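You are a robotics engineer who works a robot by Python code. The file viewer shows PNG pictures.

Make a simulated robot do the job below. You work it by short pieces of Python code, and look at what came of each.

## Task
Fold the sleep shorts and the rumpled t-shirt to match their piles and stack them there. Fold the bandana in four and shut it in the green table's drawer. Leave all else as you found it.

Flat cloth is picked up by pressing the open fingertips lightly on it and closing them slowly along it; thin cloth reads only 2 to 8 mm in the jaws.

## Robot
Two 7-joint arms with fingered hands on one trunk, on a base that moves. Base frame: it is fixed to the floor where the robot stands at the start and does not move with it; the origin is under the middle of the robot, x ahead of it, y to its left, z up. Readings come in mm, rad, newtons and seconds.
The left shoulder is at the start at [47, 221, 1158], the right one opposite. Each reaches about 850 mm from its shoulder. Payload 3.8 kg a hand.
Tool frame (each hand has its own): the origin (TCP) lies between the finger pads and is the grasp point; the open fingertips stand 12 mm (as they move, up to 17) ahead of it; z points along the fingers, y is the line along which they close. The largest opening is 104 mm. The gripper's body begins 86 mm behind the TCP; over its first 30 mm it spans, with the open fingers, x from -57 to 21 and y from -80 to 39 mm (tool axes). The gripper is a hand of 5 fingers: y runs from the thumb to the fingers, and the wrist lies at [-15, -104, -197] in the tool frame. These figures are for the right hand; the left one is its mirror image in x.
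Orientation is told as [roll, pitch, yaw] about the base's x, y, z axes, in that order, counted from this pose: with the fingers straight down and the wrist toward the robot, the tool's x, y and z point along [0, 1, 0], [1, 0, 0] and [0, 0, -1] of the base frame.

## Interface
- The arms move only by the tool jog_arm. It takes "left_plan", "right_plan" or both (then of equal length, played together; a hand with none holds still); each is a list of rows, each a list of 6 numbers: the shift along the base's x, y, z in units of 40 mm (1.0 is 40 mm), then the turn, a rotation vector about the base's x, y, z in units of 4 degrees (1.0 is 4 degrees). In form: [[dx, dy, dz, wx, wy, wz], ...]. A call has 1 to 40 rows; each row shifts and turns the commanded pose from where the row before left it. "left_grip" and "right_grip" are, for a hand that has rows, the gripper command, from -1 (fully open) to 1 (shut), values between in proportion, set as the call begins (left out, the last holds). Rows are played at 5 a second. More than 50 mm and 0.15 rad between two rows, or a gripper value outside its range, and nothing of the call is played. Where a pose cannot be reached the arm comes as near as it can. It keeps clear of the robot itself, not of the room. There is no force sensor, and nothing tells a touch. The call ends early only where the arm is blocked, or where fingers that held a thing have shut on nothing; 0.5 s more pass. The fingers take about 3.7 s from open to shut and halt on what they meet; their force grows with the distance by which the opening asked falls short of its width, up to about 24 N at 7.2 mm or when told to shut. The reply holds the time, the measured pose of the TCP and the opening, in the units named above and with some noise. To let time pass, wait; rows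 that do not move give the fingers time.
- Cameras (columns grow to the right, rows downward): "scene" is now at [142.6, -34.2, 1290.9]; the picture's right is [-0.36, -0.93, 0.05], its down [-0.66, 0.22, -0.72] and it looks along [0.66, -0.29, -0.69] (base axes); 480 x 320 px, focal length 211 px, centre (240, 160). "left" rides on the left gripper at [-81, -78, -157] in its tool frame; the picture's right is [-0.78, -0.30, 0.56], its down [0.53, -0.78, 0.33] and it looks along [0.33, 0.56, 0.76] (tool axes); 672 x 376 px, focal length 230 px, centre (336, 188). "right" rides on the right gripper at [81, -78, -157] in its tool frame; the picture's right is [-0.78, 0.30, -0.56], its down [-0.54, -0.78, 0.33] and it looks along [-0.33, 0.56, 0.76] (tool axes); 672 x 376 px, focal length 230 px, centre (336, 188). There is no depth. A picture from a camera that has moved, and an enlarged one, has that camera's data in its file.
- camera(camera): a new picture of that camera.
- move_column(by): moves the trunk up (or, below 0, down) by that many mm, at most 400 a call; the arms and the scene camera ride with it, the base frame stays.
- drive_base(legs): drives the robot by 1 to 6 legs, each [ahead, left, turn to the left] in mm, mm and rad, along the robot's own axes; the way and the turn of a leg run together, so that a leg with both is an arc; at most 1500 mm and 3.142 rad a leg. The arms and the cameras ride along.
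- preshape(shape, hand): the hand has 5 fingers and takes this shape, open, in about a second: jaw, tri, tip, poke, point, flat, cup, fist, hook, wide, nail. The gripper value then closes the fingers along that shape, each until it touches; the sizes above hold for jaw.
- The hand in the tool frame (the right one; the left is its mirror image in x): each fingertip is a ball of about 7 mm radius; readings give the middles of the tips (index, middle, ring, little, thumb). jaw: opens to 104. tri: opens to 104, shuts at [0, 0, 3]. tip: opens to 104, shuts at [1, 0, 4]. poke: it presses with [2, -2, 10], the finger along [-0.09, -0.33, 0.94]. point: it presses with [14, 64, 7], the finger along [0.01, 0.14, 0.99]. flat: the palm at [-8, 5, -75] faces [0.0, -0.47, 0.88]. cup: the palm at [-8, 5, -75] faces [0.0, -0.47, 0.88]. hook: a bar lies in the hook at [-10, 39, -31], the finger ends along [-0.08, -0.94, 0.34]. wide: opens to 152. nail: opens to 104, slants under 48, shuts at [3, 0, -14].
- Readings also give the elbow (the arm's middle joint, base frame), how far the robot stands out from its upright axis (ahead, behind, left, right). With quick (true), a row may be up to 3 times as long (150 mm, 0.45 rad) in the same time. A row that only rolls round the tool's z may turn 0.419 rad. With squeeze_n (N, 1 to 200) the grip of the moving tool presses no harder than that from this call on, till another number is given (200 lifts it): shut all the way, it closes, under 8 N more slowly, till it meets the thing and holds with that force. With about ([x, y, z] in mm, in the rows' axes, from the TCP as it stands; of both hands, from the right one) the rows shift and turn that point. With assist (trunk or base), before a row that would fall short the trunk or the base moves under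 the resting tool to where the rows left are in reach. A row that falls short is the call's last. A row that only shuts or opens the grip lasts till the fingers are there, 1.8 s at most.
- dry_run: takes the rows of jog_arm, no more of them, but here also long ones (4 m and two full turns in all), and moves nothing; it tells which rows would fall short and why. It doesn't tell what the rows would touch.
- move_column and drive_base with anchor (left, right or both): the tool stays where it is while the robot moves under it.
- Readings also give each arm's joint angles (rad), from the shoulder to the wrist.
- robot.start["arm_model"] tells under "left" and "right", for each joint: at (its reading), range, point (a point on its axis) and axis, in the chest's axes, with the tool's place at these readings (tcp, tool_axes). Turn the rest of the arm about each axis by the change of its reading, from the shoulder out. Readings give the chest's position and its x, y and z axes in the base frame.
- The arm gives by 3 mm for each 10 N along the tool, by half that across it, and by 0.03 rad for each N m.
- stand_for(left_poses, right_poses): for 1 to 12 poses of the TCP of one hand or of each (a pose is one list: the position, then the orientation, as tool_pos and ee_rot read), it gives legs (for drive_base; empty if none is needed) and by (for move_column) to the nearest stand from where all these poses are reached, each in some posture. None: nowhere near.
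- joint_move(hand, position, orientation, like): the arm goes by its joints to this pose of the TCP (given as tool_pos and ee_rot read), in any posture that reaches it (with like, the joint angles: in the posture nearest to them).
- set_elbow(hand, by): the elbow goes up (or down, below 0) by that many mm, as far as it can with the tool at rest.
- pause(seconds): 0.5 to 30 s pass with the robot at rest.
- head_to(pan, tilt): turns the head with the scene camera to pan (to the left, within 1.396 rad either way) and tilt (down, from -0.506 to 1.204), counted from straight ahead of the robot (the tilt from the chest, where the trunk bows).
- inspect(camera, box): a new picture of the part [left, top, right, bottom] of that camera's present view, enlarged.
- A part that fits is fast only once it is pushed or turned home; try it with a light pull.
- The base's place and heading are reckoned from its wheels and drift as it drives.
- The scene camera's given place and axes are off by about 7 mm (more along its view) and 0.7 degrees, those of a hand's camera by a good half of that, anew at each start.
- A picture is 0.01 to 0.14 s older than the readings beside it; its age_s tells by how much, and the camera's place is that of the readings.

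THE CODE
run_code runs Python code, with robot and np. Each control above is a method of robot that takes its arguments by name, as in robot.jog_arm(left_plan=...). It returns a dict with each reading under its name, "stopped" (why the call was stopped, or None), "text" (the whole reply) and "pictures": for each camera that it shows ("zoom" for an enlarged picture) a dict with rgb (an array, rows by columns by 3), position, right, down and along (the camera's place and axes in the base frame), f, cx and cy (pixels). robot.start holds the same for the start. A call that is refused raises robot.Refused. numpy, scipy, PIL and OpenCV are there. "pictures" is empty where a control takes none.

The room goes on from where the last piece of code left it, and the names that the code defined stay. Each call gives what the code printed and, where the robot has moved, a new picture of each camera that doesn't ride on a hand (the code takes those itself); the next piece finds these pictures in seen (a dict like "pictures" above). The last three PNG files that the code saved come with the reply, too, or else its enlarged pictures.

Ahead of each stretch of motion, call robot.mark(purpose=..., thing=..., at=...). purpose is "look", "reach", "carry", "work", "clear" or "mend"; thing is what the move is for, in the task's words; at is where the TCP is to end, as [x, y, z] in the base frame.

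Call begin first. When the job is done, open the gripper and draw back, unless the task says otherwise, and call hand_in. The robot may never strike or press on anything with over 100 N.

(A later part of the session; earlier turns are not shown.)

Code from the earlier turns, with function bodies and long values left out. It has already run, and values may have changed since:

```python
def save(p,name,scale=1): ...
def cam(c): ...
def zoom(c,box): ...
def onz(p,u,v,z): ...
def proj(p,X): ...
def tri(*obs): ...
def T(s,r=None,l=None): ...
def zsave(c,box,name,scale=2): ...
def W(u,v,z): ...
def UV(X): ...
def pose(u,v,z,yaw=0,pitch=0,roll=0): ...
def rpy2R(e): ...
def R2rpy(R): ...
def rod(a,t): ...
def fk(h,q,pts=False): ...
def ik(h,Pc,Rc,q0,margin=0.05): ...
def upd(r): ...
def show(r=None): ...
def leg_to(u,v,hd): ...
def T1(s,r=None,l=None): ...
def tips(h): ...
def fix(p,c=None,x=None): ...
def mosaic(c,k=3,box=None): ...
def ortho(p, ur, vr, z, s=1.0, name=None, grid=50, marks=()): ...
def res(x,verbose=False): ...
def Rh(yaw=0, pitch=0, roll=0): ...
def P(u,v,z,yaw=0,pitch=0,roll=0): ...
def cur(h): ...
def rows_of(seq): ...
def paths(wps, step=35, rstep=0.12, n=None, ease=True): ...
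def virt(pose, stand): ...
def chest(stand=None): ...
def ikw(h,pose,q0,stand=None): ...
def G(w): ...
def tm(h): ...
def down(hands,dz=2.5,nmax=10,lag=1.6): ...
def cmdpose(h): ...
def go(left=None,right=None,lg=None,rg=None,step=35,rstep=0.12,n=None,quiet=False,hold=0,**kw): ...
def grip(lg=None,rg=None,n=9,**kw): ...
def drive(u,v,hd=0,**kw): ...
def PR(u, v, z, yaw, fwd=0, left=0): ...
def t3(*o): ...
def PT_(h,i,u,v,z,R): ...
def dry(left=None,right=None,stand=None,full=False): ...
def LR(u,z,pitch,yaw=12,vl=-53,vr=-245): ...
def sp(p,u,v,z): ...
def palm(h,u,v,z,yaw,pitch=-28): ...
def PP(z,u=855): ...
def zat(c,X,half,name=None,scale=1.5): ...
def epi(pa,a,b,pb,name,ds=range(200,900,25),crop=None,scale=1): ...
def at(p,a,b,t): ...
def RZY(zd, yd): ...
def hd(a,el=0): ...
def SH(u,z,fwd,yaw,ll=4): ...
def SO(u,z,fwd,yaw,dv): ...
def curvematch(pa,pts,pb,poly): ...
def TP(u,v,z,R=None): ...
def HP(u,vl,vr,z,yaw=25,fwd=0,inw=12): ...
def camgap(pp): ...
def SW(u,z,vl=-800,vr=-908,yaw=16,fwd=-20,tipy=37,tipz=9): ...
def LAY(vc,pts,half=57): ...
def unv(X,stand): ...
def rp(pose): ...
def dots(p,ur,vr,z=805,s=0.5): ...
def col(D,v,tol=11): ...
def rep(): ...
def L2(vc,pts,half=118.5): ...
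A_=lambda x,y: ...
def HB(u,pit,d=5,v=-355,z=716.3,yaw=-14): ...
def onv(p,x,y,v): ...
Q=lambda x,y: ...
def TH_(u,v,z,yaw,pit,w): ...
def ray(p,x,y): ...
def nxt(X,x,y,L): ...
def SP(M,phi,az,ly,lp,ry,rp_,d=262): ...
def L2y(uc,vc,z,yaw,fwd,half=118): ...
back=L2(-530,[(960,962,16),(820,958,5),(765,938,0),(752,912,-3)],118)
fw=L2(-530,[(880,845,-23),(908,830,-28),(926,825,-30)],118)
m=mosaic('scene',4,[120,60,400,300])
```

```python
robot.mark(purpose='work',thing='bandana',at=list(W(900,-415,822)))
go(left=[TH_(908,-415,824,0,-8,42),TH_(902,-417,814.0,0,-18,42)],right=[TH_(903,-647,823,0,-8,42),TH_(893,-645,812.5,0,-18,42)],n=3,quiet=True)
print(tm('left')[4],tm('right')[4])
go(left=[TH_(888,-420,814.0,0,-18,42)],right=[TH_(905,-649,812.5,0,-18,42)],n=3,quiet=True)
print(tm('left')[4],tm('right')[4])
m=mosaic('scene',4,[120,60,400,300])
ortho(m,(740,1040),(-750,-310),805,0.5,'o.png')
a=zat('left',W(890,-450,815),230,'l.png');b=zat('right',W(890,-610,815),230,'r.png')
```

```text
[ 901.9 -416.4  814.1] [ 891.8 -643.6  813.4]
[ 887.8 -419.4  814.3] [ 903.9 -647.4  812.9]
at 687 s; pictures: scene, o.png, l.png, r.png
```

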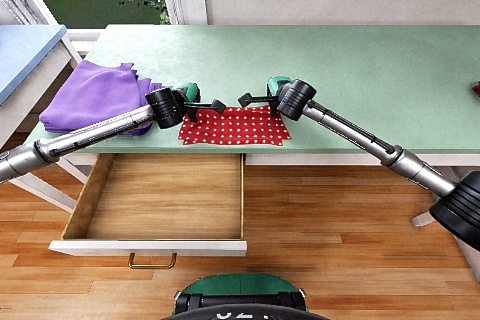

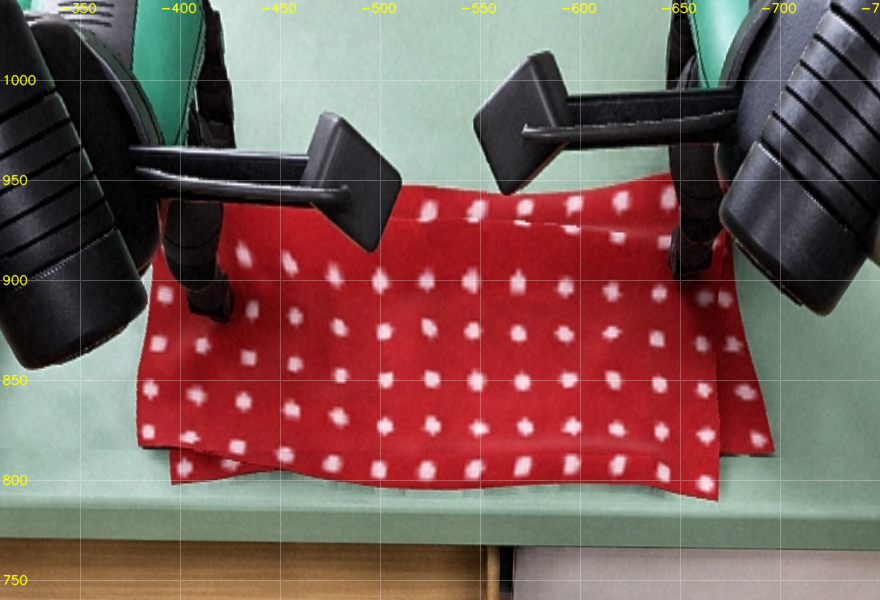

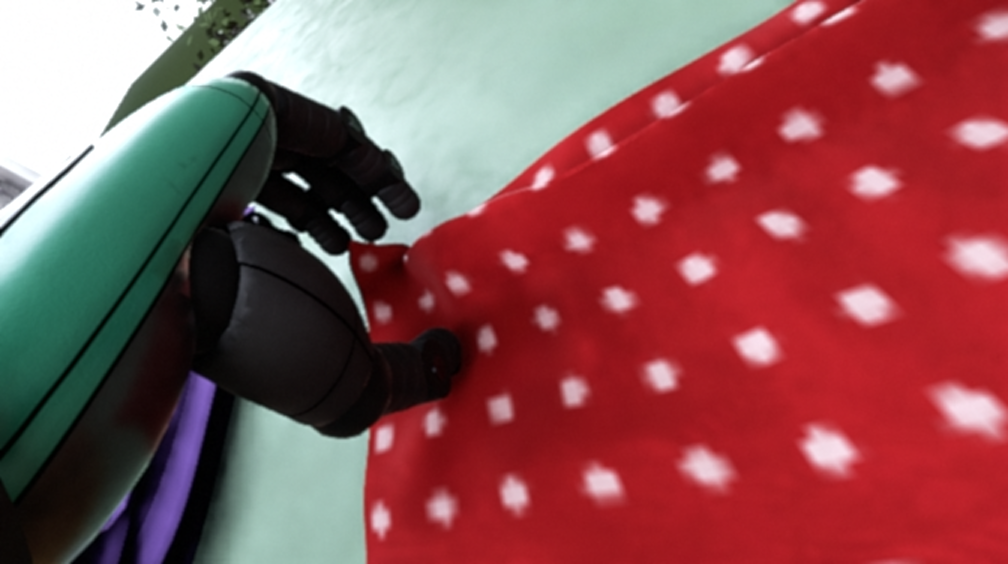

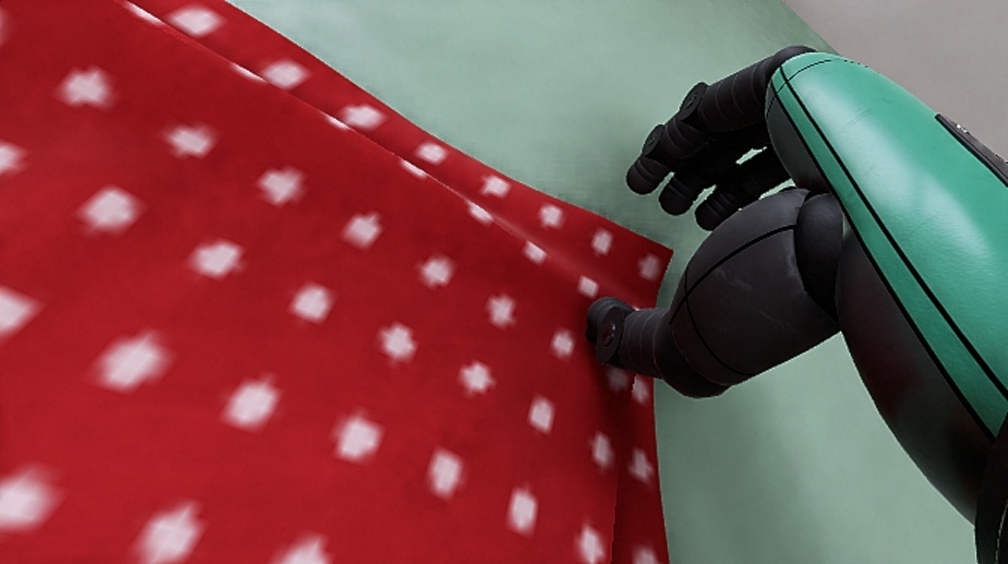

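```python
robot.mark(purpose='mend',thing='bandana',at=list(W(830,-403,830)))
go(left=[TH_(880,-418,828,0,-18,42),TH_(806,-403,826,0,-20,42)],right=[TH_(895,-649,828,0,-18,42),TH_(801,-661,826,0,-20,42)],step=25)
a=mosaic('left',3,[200,100,500,376]);b=mosaic('right',3,[170,100,470,376])
ortho(a,(770,900),(-500,-350),805,0.2,'l.png',grid=20,marks=[tm('left')[4]]);ortho(b,(770,900),(-730,-580),806,0.2,'r.png',grid=20,marks=[tm('right')[4]])
print(tm('left')[4],tm('right')[4])
m=mosaic('scene',4,[120,60,400,300])
ortho(m,(740,1040),(-750,-310),805,0.5,'o.png')
```

```text
left uvz [ 831.7 -402.5  838.4] rot [0.0, -0.34, 0.22] w 43.0 q [0.98, 0.95, -1.3, 2.09, 0.08, -1.14, 1.37]
right uvz [ 826.2 -660.4  839.3] rot [0.0, -0.35, 0.23] w 42.6 q [0.7, 0.77, -1.01, 2.09, -0.02, -1.23, 1.19]
t 689.1 base [419.1, -466.4, 0.232] uv [ 301.7 -549.7    0. ] chest [426.9, -463.3, 1158.7] bow 0.134 out [580.0, 360.0, 510.0, 480.0]
[ 805.5 -401.9  826. ] [ 800.1 -660.1  826.7]
at 689 s; pictures: scene, l.png, r.png, o.png
```

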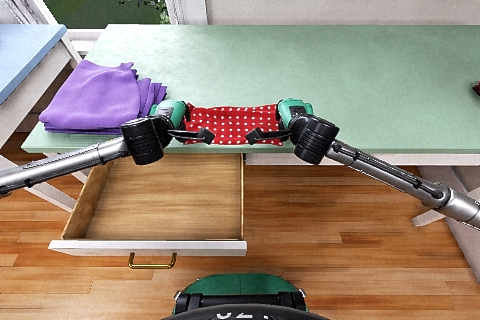

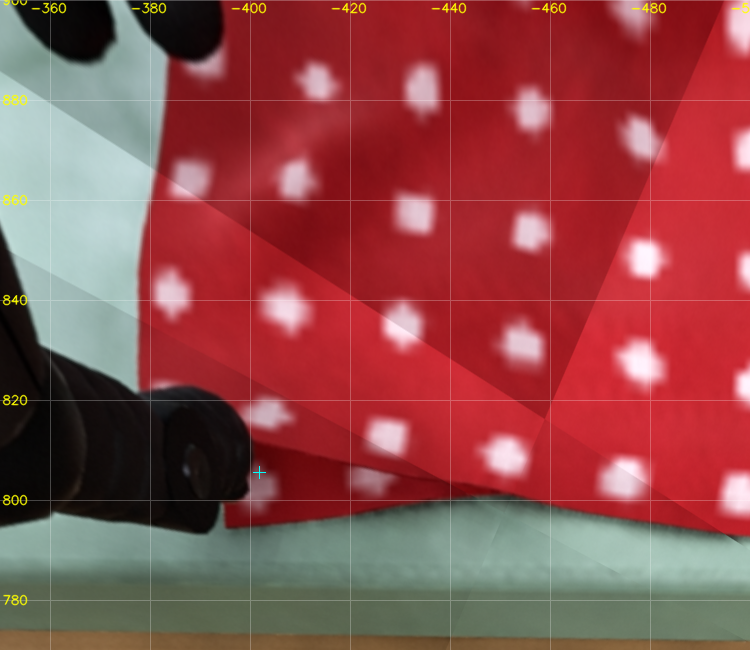

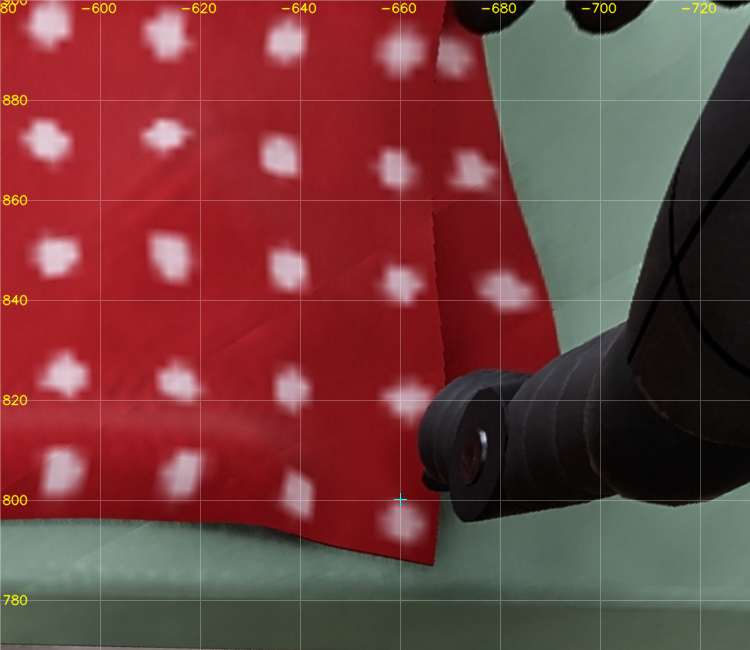

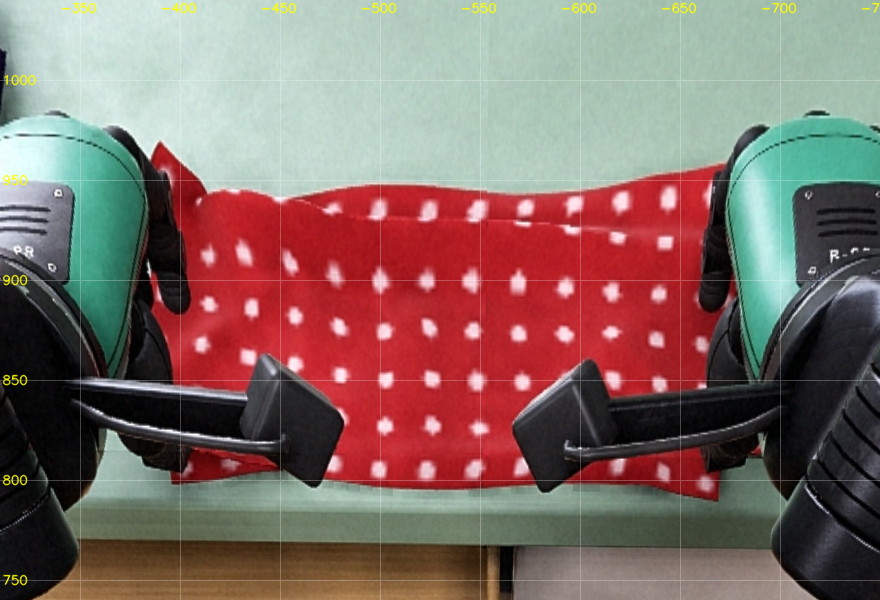

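```python
robot.mark(purpose='mend',thing='bandana',at=list(W(832,-390,823)))
go(left=[TH_(801,-402.5,816,0,-20,42),TH_(801,-402.5,809.8,0,-20,42)],right=[TH_(798,-660,815,0,-20,42),TH_(798,-660,808.5,0,-20,42)],n=2,quiet=True)
print(tm('left')[4],tm('right')[4])
go(left=[TH_(806,-389,809.8,0,-20,42)],right=[TH_(806,-675,808.5,0,-20,42)],n=5,quiet=True)
print(tm('left')[4],tm('right')[4])
a=mosaic('left',3,[200,50,560,376]);b=mosaic('right',3,[110,50,470,376])
ortho(a,(770,980),(-560,-350),805,0.3,'l.png',grid=20,marks=[tm('left')[4]]);ortho(b,(770,980),(-730,-520),806,0.3,'r.png',grid=20,marks=[tm('right')[4]])
m=mosaic('scene',4,[120,60,400,300])
ortho(m,(740,1040),(-750,-310),805,0.5,'o.png')
```

```text
right off by [-1.4  1.3  2.8]
[ 798.8 -402.1  813. ] [ 797.8 -658.3  811.7]
right off by [-1.4  2.2  3.6]
[ 805.9 -388.7  813.1] [ 804.3 -672.1  812.5]
at 691 s; pictures: scene, l.png, r.png, o.png
```

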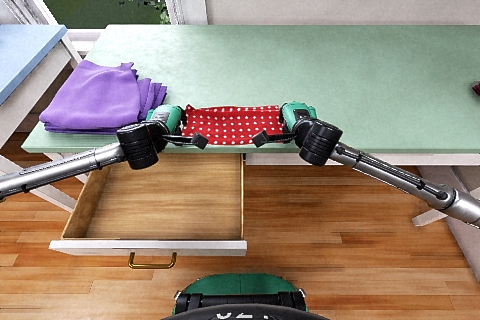

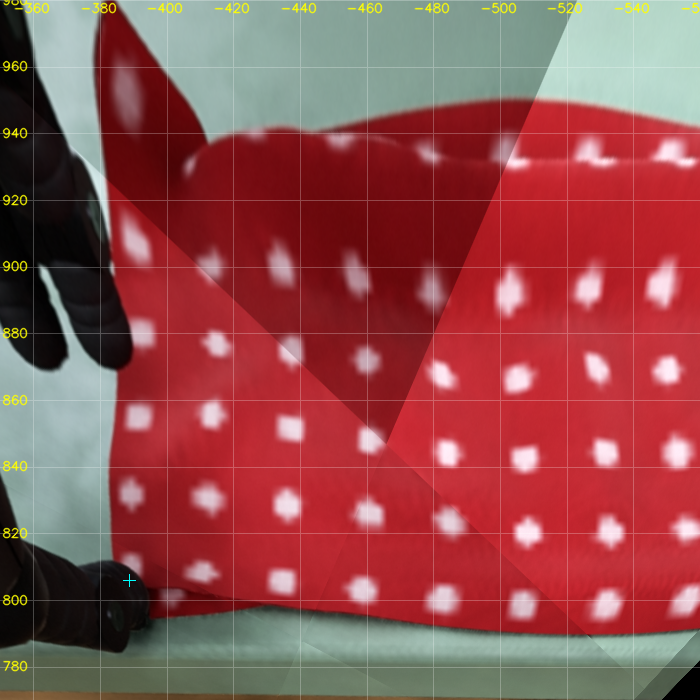

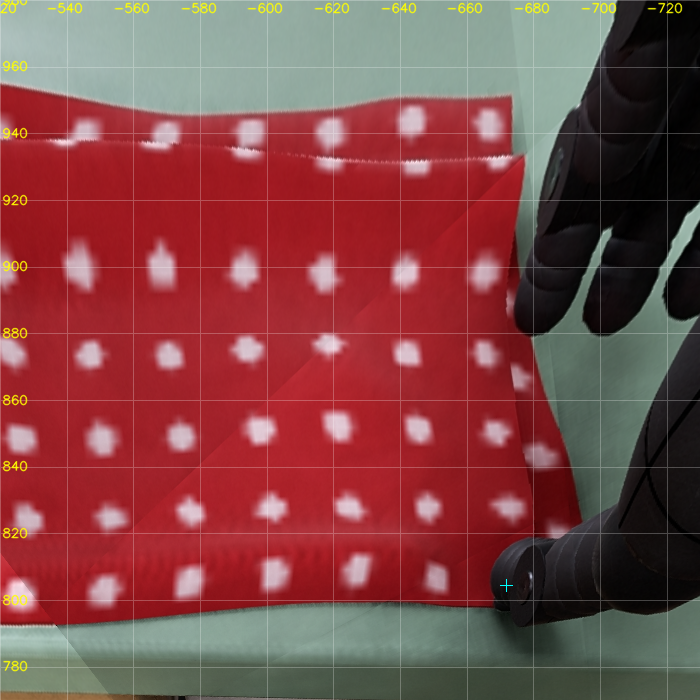

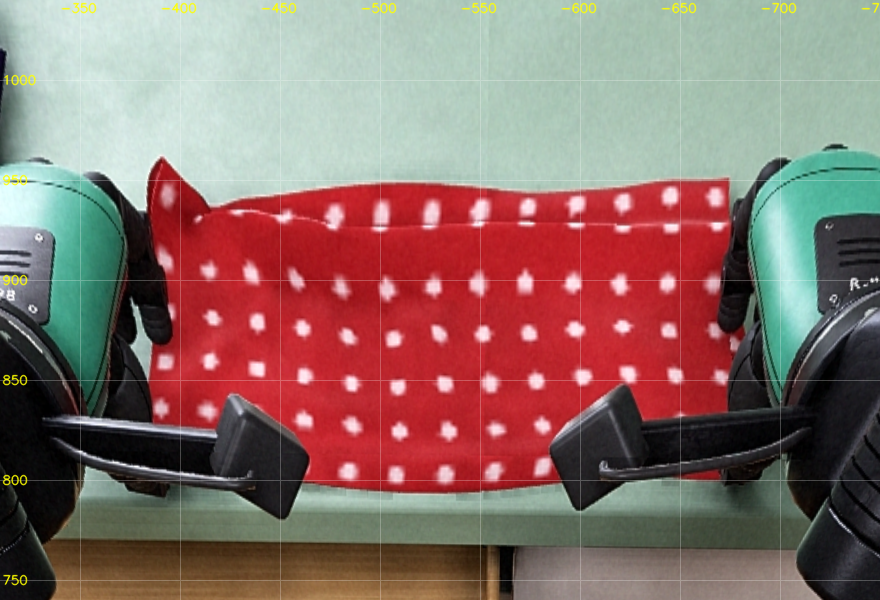

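```python
a=zat('left',W(925,-420,812),110,'l.png');s=zat('scene',W(925,-420,812),30,'s.png',2)
Lw=[P(870,-400,860,-30,-14),P(915,-460,868,-70,-4),P(922,-529,845,-90,0),P(922,-529,815,-90,0)]
Rw=[P(835,-670,860,30,-14),P(826,-610,868,70,-4),P(822,-534,845,90,0),P(822,-534,815,90,0)]
print([camgap(p) for p in zip(Lw,Rw)])
def O2(pts,gap=100): return [PR(u+gap,v,z,-90,0,l) for u,v,z,l in pts],[PR(u,v,z,90,0,l) for u,v,z,l in pts]
for nm,pts in(('to left',[(822,-532,930,0),(700,-500,930,0),(618,-470,850,0),(618,-440,805,-8),(618,-350,750,-20),(618,-260,710,-28)]),
           ('to right',[(822,-532,930,0),(700,-400,930,0),(618,-230,850,0),(618,-250,805,8),(618,-340,750,20),(618,-430,710,28)])):
    L_,R_=O2(pts);print(nm);dry(left=Lw+L_,right=Rw+R_)
```

```text
[246, 276, 190, 190]
to left
right hand would fall short: row 10 (row 10: joint 2 at its end (1 is at the shoulder); short by 43.0 mm and 0.07 rad; no clear posture reaches the last pose from here; it does with the base 71.0 mm ahead and 71.0 to the left; it does with the tool turned by [0.436, -0.227, 0.175] rad about the base axes; with assist the robot looks for a place from which the rows are in reach)
to right
every row is in reach
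at 691 s; pictures: scene, l.png, s.png
```

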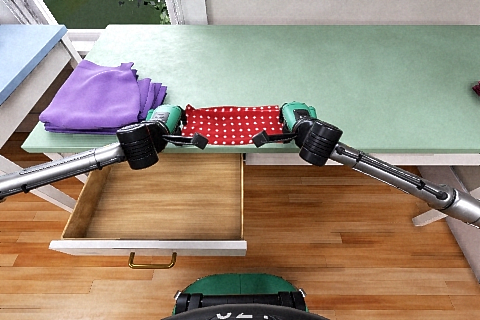

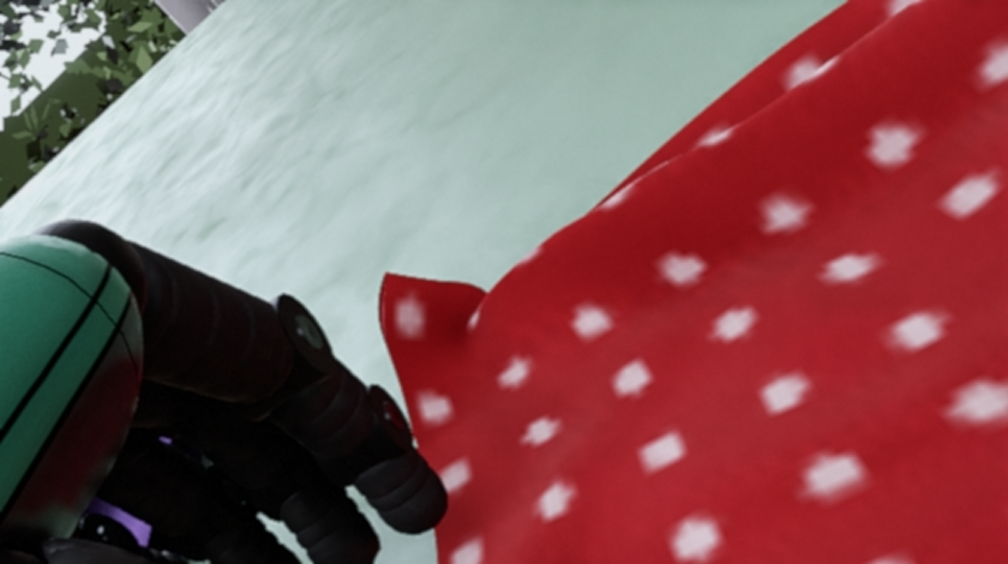

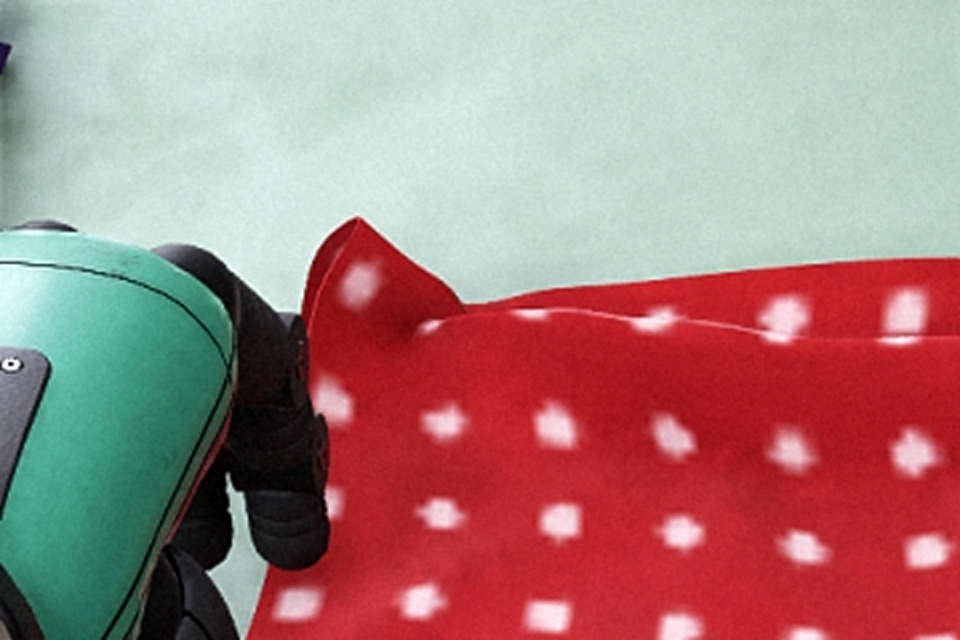

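```python
print('horn',t3((a,386,273),(s,358,217)))
print('horn dot',t3((a,409,316),(s,359,284)))
print('dot r9c1',t3((a,434,408),(s,333,402)))
print('r9c3',t3((a,591,321),(s,555,425)),'r9c5',t3((a,783,214),(s,791,451)))
print('r8c4',t3((a,620,193),(s,657,320)),'r8c5',t3((a,718,138),(s,778,335)))
print('r7c6',t3((a,803,72),(s,906,311)))
```

```text
horn (array([ 935.1, -398. ,  828.3]), array([3.8, 5.2]))
horn dot (array([ 926.8, -397.2,  819.2]), array([4.4, 5.8]))
dot r9c1 (array([ 912.3, -390.2,  802.4]), array([6.2, 8.2]))
r9c3 (array([ 912.7, -432.7,  796.4]), array([1.9, 2.4])) r9c5 (array([ 902. , -479.7,  799.1]), array([1.9, 2.1]))
r8c4 (array([ 920.5, -454.6,  815.8]), array([0.6, 0.7])) r8c5 (array([ 917. , -477.8,  814.8]), array([0.9, 1. ]))
r7c6 (array([ 931. , -501. ,  807.5]), array([0.5, 0.5]))
at 691 s; pictures: none, as the robot has not moved
```

```python
robot.mark(purpose='work',thing='bandana',at=list(W(915,-415,818)))
go(left=[TH_(810,-390,826,0,-20,42),TH_(850,-400,830,-8,-8,24),TH_(858,-404,822,-10,-3,20)],right=[TH_(809,-674,826,0,-20,42),TH_(850,-636,830,10,-8,24),TH_(858,-622,821,14,-3,20)],lg=G(20),rg=G(20),step=20,quiet=True)
print(camgap((cur('left'),cur('right'))))
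go(left=[TH_(858,-404,812.3,-10,-3,20)],right=[TH_(858,-622,811,14,-3,20)],n=2,quiet=True)
print(tm('left'),tm('right'))
go(left=[TH_(858,-404,812.3,-10,-3,104)],right=[TH_(858,-622,811,14,-3,104)],lg=-1,rg=-1,n=15)
print(tm('left'),tm('right'))
m=mosaic('scene',4,[120,60,400,300])
ortho(m,(740,1040),(-750,-310),805,0.5,'o.png')
a=zat('left',W(900,-450,815),230,'l.png');b=zat('right',W(900,-610,815),230,'r.png')
```

```text
89
[array([ 890.2, -415.3,  813.5]), array([ 893.9, -398.9,  814.4]), array([ 897.3, -384. ,  818.4]), array([ 901.3, -369.3,  830.4]), array([ 857. , -403.2,  813.7])] [array([ 889.6, -607.3,  813. ]), array([ 893.6, -623.7,  813.3]), array([ 896.7, -639.8,  817. ]), array([ 901.2, -655.1,  829.1]), array([ 856.3, -621.5,  811.7])]
left uvz [ 917.  -413.5  819.3] rot [0.0, -0.05, 0.05] w 99.4 q [1.2, 0.71, -1.3, 1.57, 0.71, -0.97, 0.81]
right uvz [ 914.6 -607.1  817.6] rot [0.0, -0.06, 0.47] w 102.8 q [1.03, 0.47, -1.06, 1.5, 0.54, -1.1, 0.69]
t 697.5 base [419.1, -466.5, 0.232] uv [ 301.7 -549.8    0. ] chest [426.9, -463.4, 1158.8] bow 0.134 out [690.0, 360.0, 460.0, 410.0]
[array([ 973.1, -429.5,  819.4]), array([ 976.8, -413.2,  818.6]), array([ 979.3, -397.8,  822.5]), array([ 978.4, -381.1,  841.1]), array([ 857.6, -403.1,  814.4])] [array([ 967. , -587.2,  816. ]), array([ 974.9, -603.6,  816.8]), array([ 978.1, -619.4,  821.4]), array([ 978.8, -635.4,  840.1]), array([ 856.2, -619.6,  813.9])]
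at 698 s; pictures: scene, o.png, l.png, r.png
```

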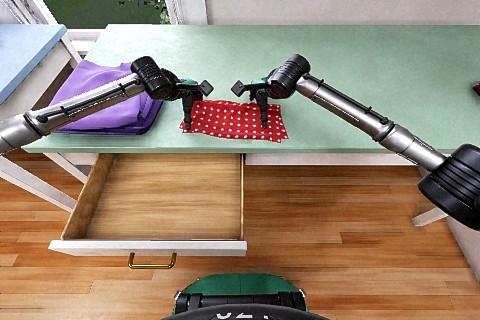

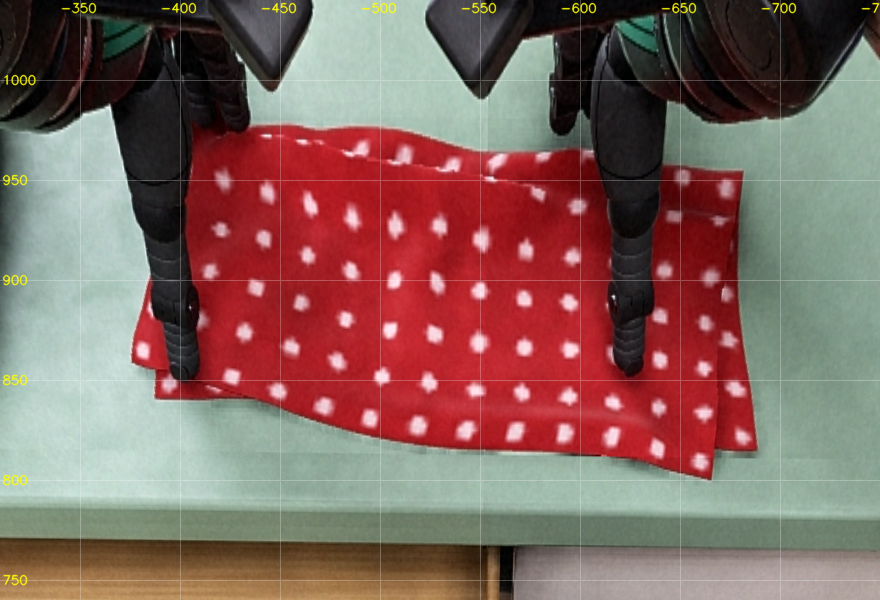

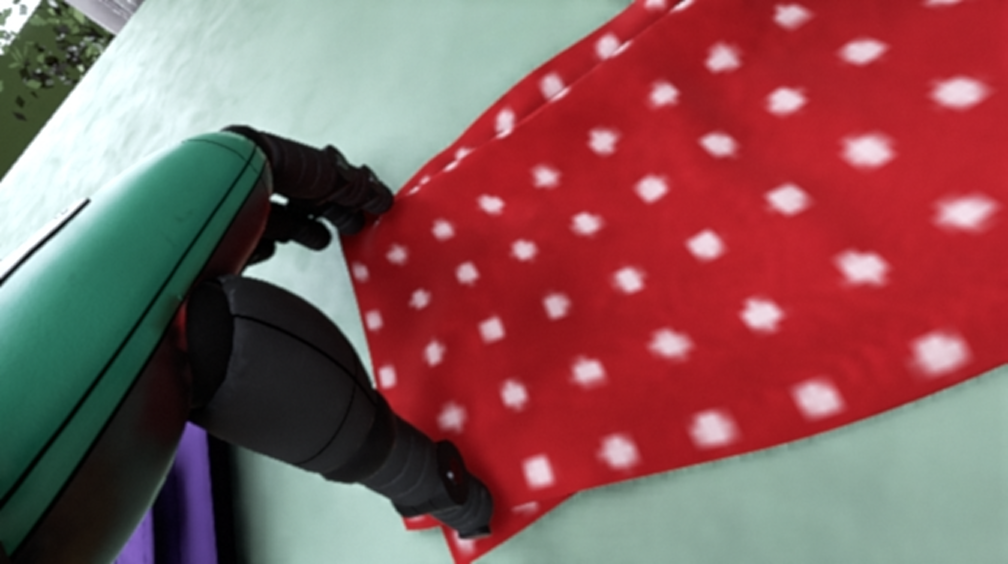

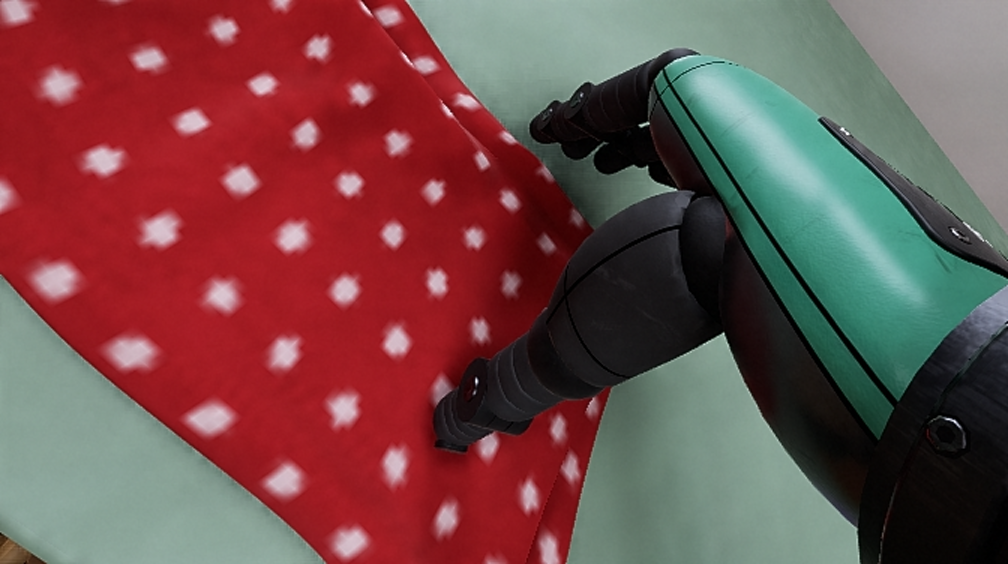

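```python
robot.mark(purpose='mend',thing='bandana',at=list(W(835,-658,838)))
go(left=[P(917,-413,845,-14,-3),P(915,-425,868,-40,-3)],right=[P(912,-609,842,14,-6),TH_(807,-658,826,4,-20,72)],lg=G(72),rg=G(72),step=22)
b=mosaic('right',3,[110,50,470,376])
ortho(b,(770,980),(-730,-520),806,0.3,'r.png',grid=20,marks=[tm('right')[4]])
m=mosaic('scene',4,[120,60,400,300])
ortho(m,(740,1040),(-750,-310),805,0.5,'o.png')
a=mosaic('left',2);ortho(a,(780,1020),(-620,-350),806,0.35,'l.png',grid=20)
print(tm('right')[4])
```

```text
right off by [-2.   0.4  1.1]
left uvz [ 915.5 -424.5  868.9] rot [0.0, -0.05, -0.47] w 71.3 q [1.31, 0.74, -1.27, 1.48, 1.28, -0.87, -0.01]
right uvz [ 844.8 -654.8  844.8] rot [0.0, -0.35, 0.3] w 72.7 q [0.74, 0.76, -1.0, 2.04, 0.05, -1.14, 1.12]
t 699.3 base [419.1, -466.4, 0.232] uv [ 301.7 -549.7    0. ] chest [426.8, -463.5, 1159.1] bow 0.134 out [680.0, 360.0, 470.0, 480.0]
[ 805.2 -658.4  826.8]
at 699 s; pictures: scene, r.png, o.png, l.png
```

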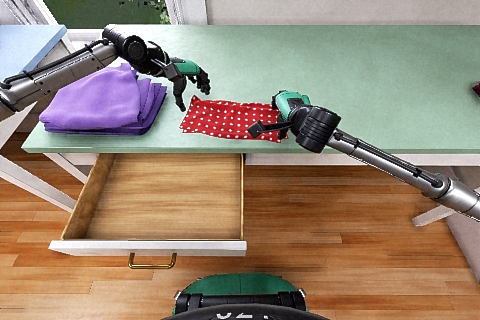

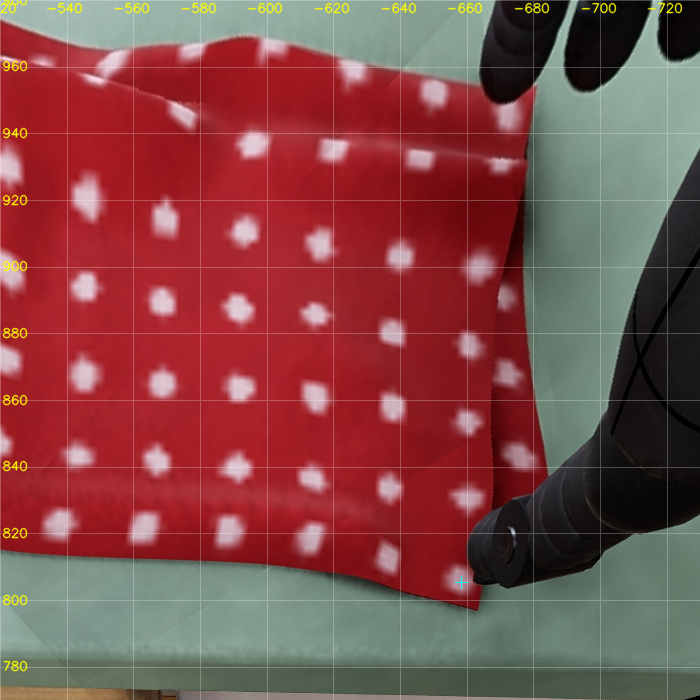

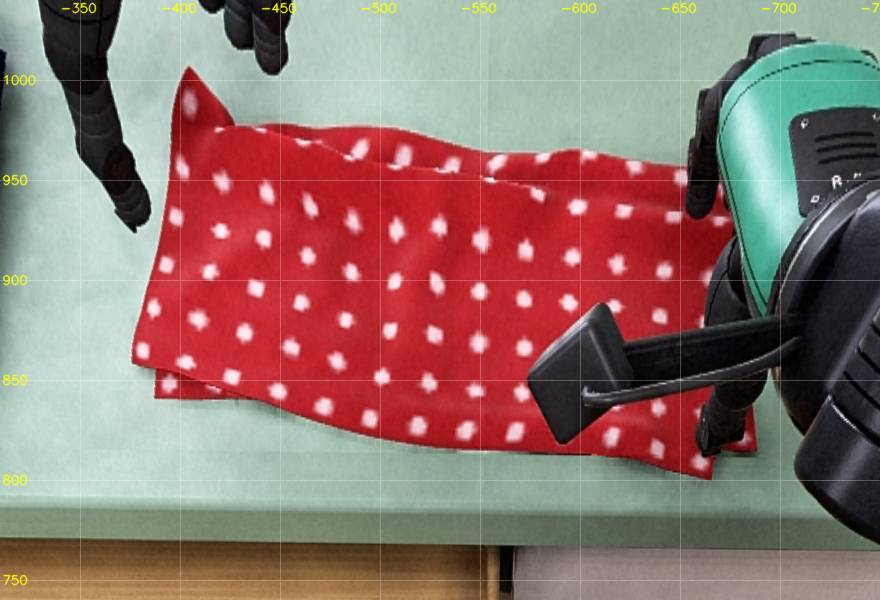

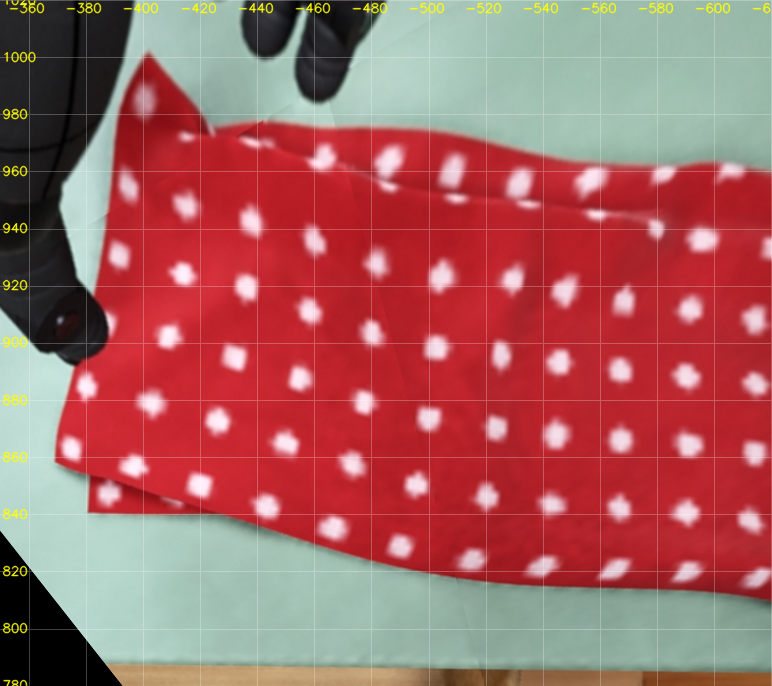

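```python
go(right=[TH_(807,-657.5,815,4,-20,72),TH_(807,-657.5,808.5,4,-20,72)],n=2,quiet=True)
print(tm('right')[4])
go(right=[TH_(811,-681,808.5,4,-20,72)],n=6,quiet=True)
print(tm('right')[4])
robot.mark(purpose='reach',thing='bandana',at=list(W(842,-535,845)))
go(right=[TH_(811,-681,826,4,-20,72),P(845,-672,872,30,-10)],step=20)
m=mosaic('scene',4,[120,60,400,300])
ortho(m,(740,1040),(-750,-310),805,0.5,'o.png')
a=mosaic('left',2);ortho(a,(780,1020),(-620,-350),806,0.35,'l.png',grid=20)
b=mosaic('right',2);ortho(b,(780,1020),(-730,-460),806,0.35,'r.png',grid=20)
```

```text
right off by [-1.6  0.8  3.3]
[ 804.6 -657.8  812.3]
right off by [-1.2  1.2  3.4]
[ 808.8 -679.9  811.1]
left uvz [ 915.5 -424.5  868.8] rot [0.0, -0.05, -0.47] w 71.3 q [1.31, 0.74, -1.27, 1.49, 1.28, -0.87, -0.0]
right uvz [ 843.6 -671.4  873.2] rot [0.0, -0.18, 0.75] w 71.3 q [0.99, 0.95, -1.04, 1.96, 0.82, -0.88, 0.48]
t 703.7 base [419.1, -466.4, 0.232] uv [ 301.7 -549.7    0. ] chest [427.1, -463.2, 1158.2] bow 0.135 out [680.0, 360.0, 470.0, 520.0]
at 704 s; pictures: scene, o.png, l.png, r.png
```

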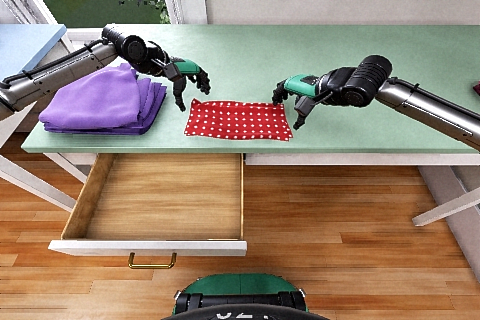

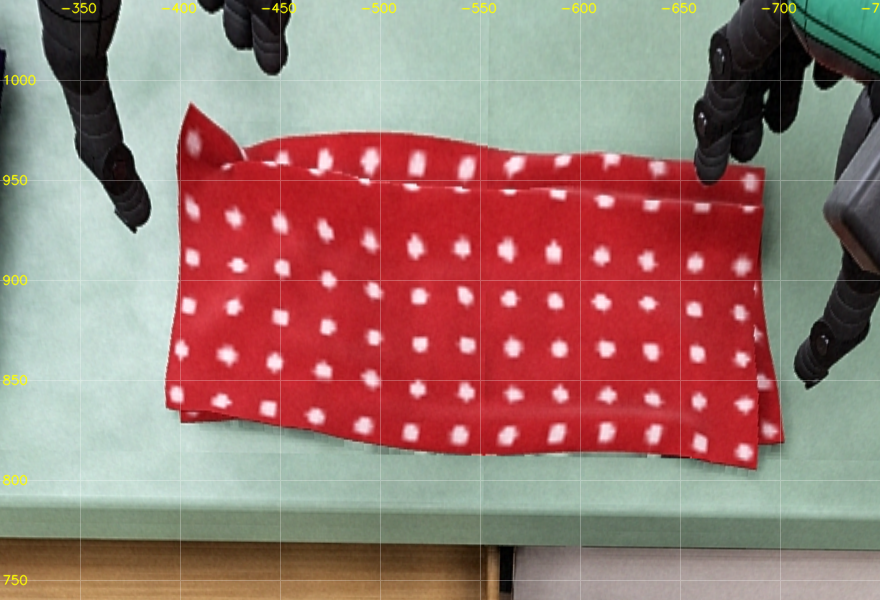

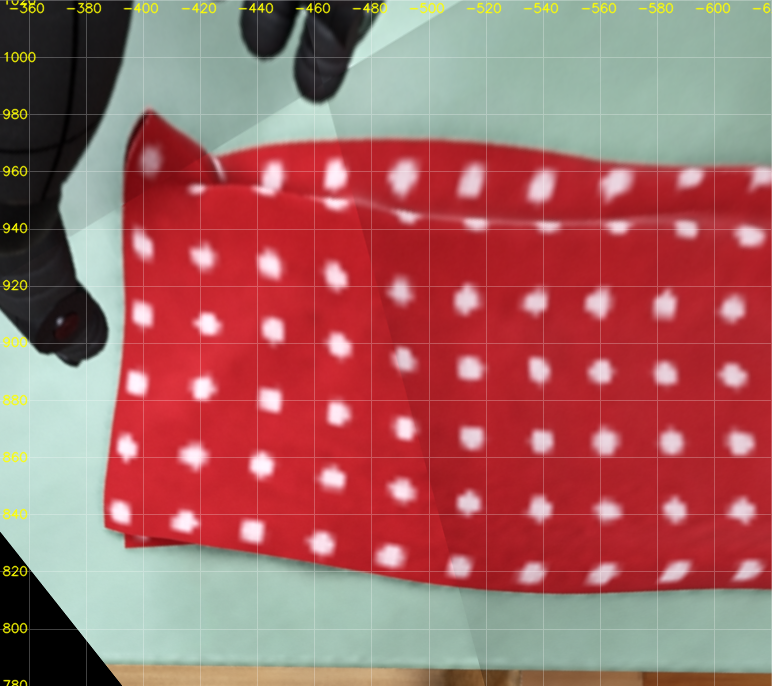

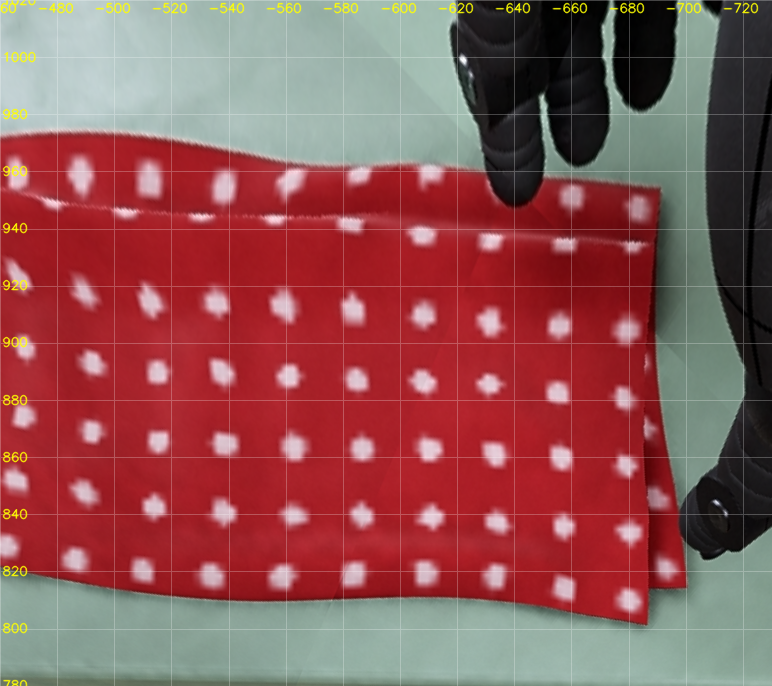

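```python
Lw=[P(930,-480,868,-72,-1),P(938,-542,842,-90,0)]
Rw=[P(843,-610,868,70,-3),P(842,-542,842,90,0)]
L_,R_=O2([(842,-542,812,0),(842,-542,930,0),(700,-400,930,0),(618,-230,850,0),(618,-250,805,8),(618,-340,750,20),(618,-430,710,28)],96)
if dry(left=Lw+L_,right=Rw+R_):
    robot.mark(purpose='reach',thing='bandana',at=list(W(842,-542,815)))
    go(left=Lw,right=Rw,step=25)
    a=mosaic('left',2);b=mosaic('right',2)
    ortho(a,(780,1020),(-720,-380),806,0.4,'l.png',grid=20,marks=tm('left')+tm('right'));ortho(b,(780,1020),(-720,-380),806,0.4,'r.png',grid=20,marks=tm('left')+tm('right'))
    print(tm('left'),tm('right'))
```

```text
left hand would fall short: row 3 (row 3: the arm is stretched; short by 25.0 mm and 0.0 rad; another posture of the arm reaches the last pose; with assist the robot looks for a place from which the rows are in reach)
at 704 s; pictures: scene
```

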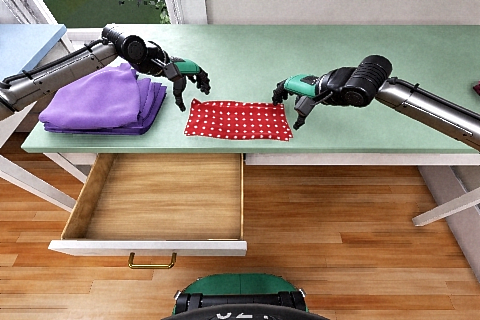

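```python
for un,gap in((838,90),(838,92),(836,90)):
    Lw=[P(925,-480,868,-72,-1),P(un+gap,-542,842,-90,0)]
    Rw=[P(843,-610,868,70,-3),P(un,-542,842,90,0)]
    L_,R_=O2([(un,-542,809,0),(un,-542,930,0),(700,-400,930,0),(618,-230,850,0),(618,-250,805,8),(618,-340,750,20),(618,-430,710,28)],gap)
    print(un,gap);dry(left=Lw+L_,right=Rw+R_)
```

```text
838 90
every row is in reach
838 92
every row is in reach
836 90
every row is in reach
at 704 s; pictures: scene
```

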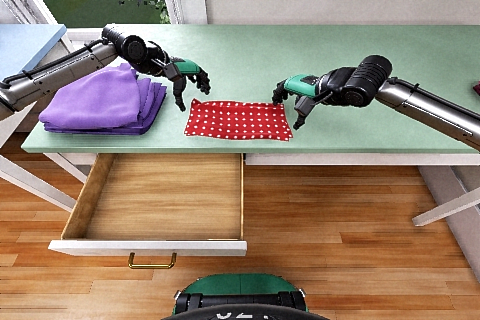

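```python
robot.mark(purpose='reach',thing='bandana',at=list(W(837,-542,815)))
go(left=[P(922,-480,868,-72,-1),P(928,-542,842,-90,0)],right=[P(840,-610,868,70,-3),P(837,-542,842,90,0)],step=25)
a=mosaic('left',2);b=mosaic('right',2)
ortho(a,(780,1020),(-720,-380),806,0.4,'l.png',grid=20,marks=tm('left')+tm('right'));ortho(b,(780,1020),(-720,-380),806,0.4,'r.png',grid=20,marks=tm('left')+tm('right'))
print(tm('left'),tm('right'))
```

```text
right off by [-1.8  0.7  0.9]
left uvz [ 928.5 -540.9  842.6] rot [-0.0, -0.0, -1.34] w 71.3 q [1.42, 0.07, -1.19, 0.5, 1.75, -1.27, -1.3]
right uvz [ 835.2 -541.3  842.9] rot [0.0, -0.0, 1.8] w 71.3 q [1.23, 0.42, -1.18, 1.31, 1.58, -1.17, -0.86]
t 706.4 base [419.1, -466.5, 0.232] uv [ 301.7 -549.8    0. ] chest [426.8, -463.3, 1158.9] bow 0.134 out [690.0, 360.0, 320.0, 390.0]
[array([ 922.2, -583.1,  838.8]), array([ 939.1, -584.4,  839.5]), array([ 955.8, -585.1,  842.6]), array([ 970.1, -583. ,  854.6]), array([ 928. , -496.8,  839.9])] [array([ 829.6, -498.6,  839.8]), array([ 847.3, -497.7,  839.2]), array([ 861.6, -497.4,  842.7]), array([ 876.9, -500.4,  854.7]), array([ 835.2, -585.9,  839.3])]
at 706 s; pictures: scene, l.png, r.png
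```

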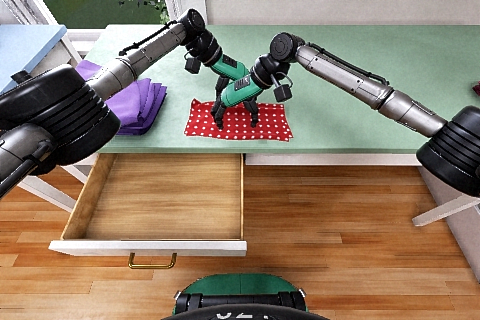

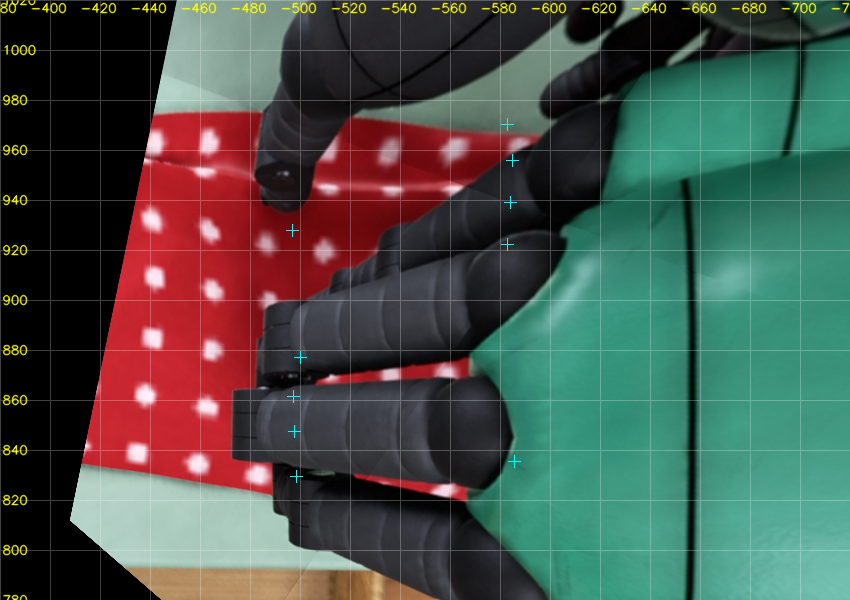

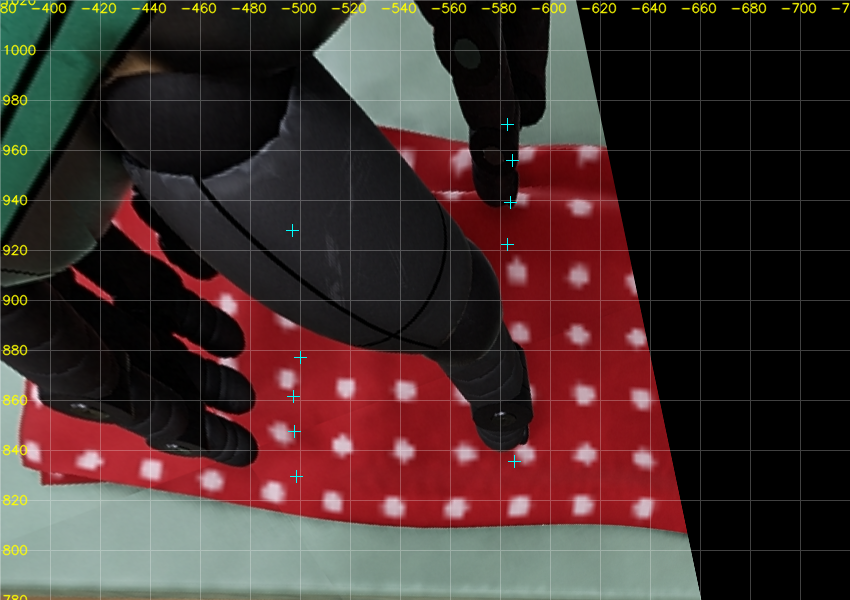

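```python
go(left=[P(929,-543,824,-90,-0.2)],right=[P(840,-543,823,90,0)],n=2,quiet=True)
go(left=[P(929,-543,815,-90,-0.4)],right=[P(840,-543,813,90,-0.1)],n=2)
def tipavg(n=4):
    out={'left':[],'right':[]}
    for i in range(n):
        r=robot.camera(camera='scene')
        try:
            upd(r)
        except Exception as e: pass
        for h in out: out[h].append(np.array(tm(h)))
    return {h:np.round(np.mean(v,0),1) for h,v in out.items()}
print(tm('left'),tm('right'))
s=zat('scene',W(885,-542,812),62,'s.png',2)
```

```text
left off by [1.2 0.3 1.6]
right off by [-1.4  0.4  1.8]
left uvz [ 930.2 -542.7  816.6] rot [-0.0, -0.0, -1.34] w 71.3 q [1.43, -0.03, -1.26, 0.29, 1.84, -1.24, -1.43]
right uvz [ 838.6 -542.6  814.8] rot [-0.0, -0.01, 1.8] w 71.3 q [1.19, 0.4, -1.18, 1.26, 1.57, -1.14, -0.92]
t 709.3 base [419.1, -466.5, 0.232] uv [ 301.7 -549.8    0. ] chest [426.6, -463.6, 1158.2] bow 0.135 out [690.0, 360.0, 320.0, 390.0]
[array([ 923.9, -584.9,  812.7]), array([ 940.8, -586.1,  813.5]), array([ 957.5, -586.8,  816.6]), array([ 971.8, -584.7,  828.6]), array([ 929.6, -498.6,  814. ])] [array([ 833.1, -499.8,  811.9]), array([ 850.8, -499.1,  811.4]), array([ 865.1, -498.7,  814.9]), array([ 880.4, -501.9,  827. ]), array([ 838.5, -587.2,  810.9])]
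at 709 s; pictures: scene, s.png
```

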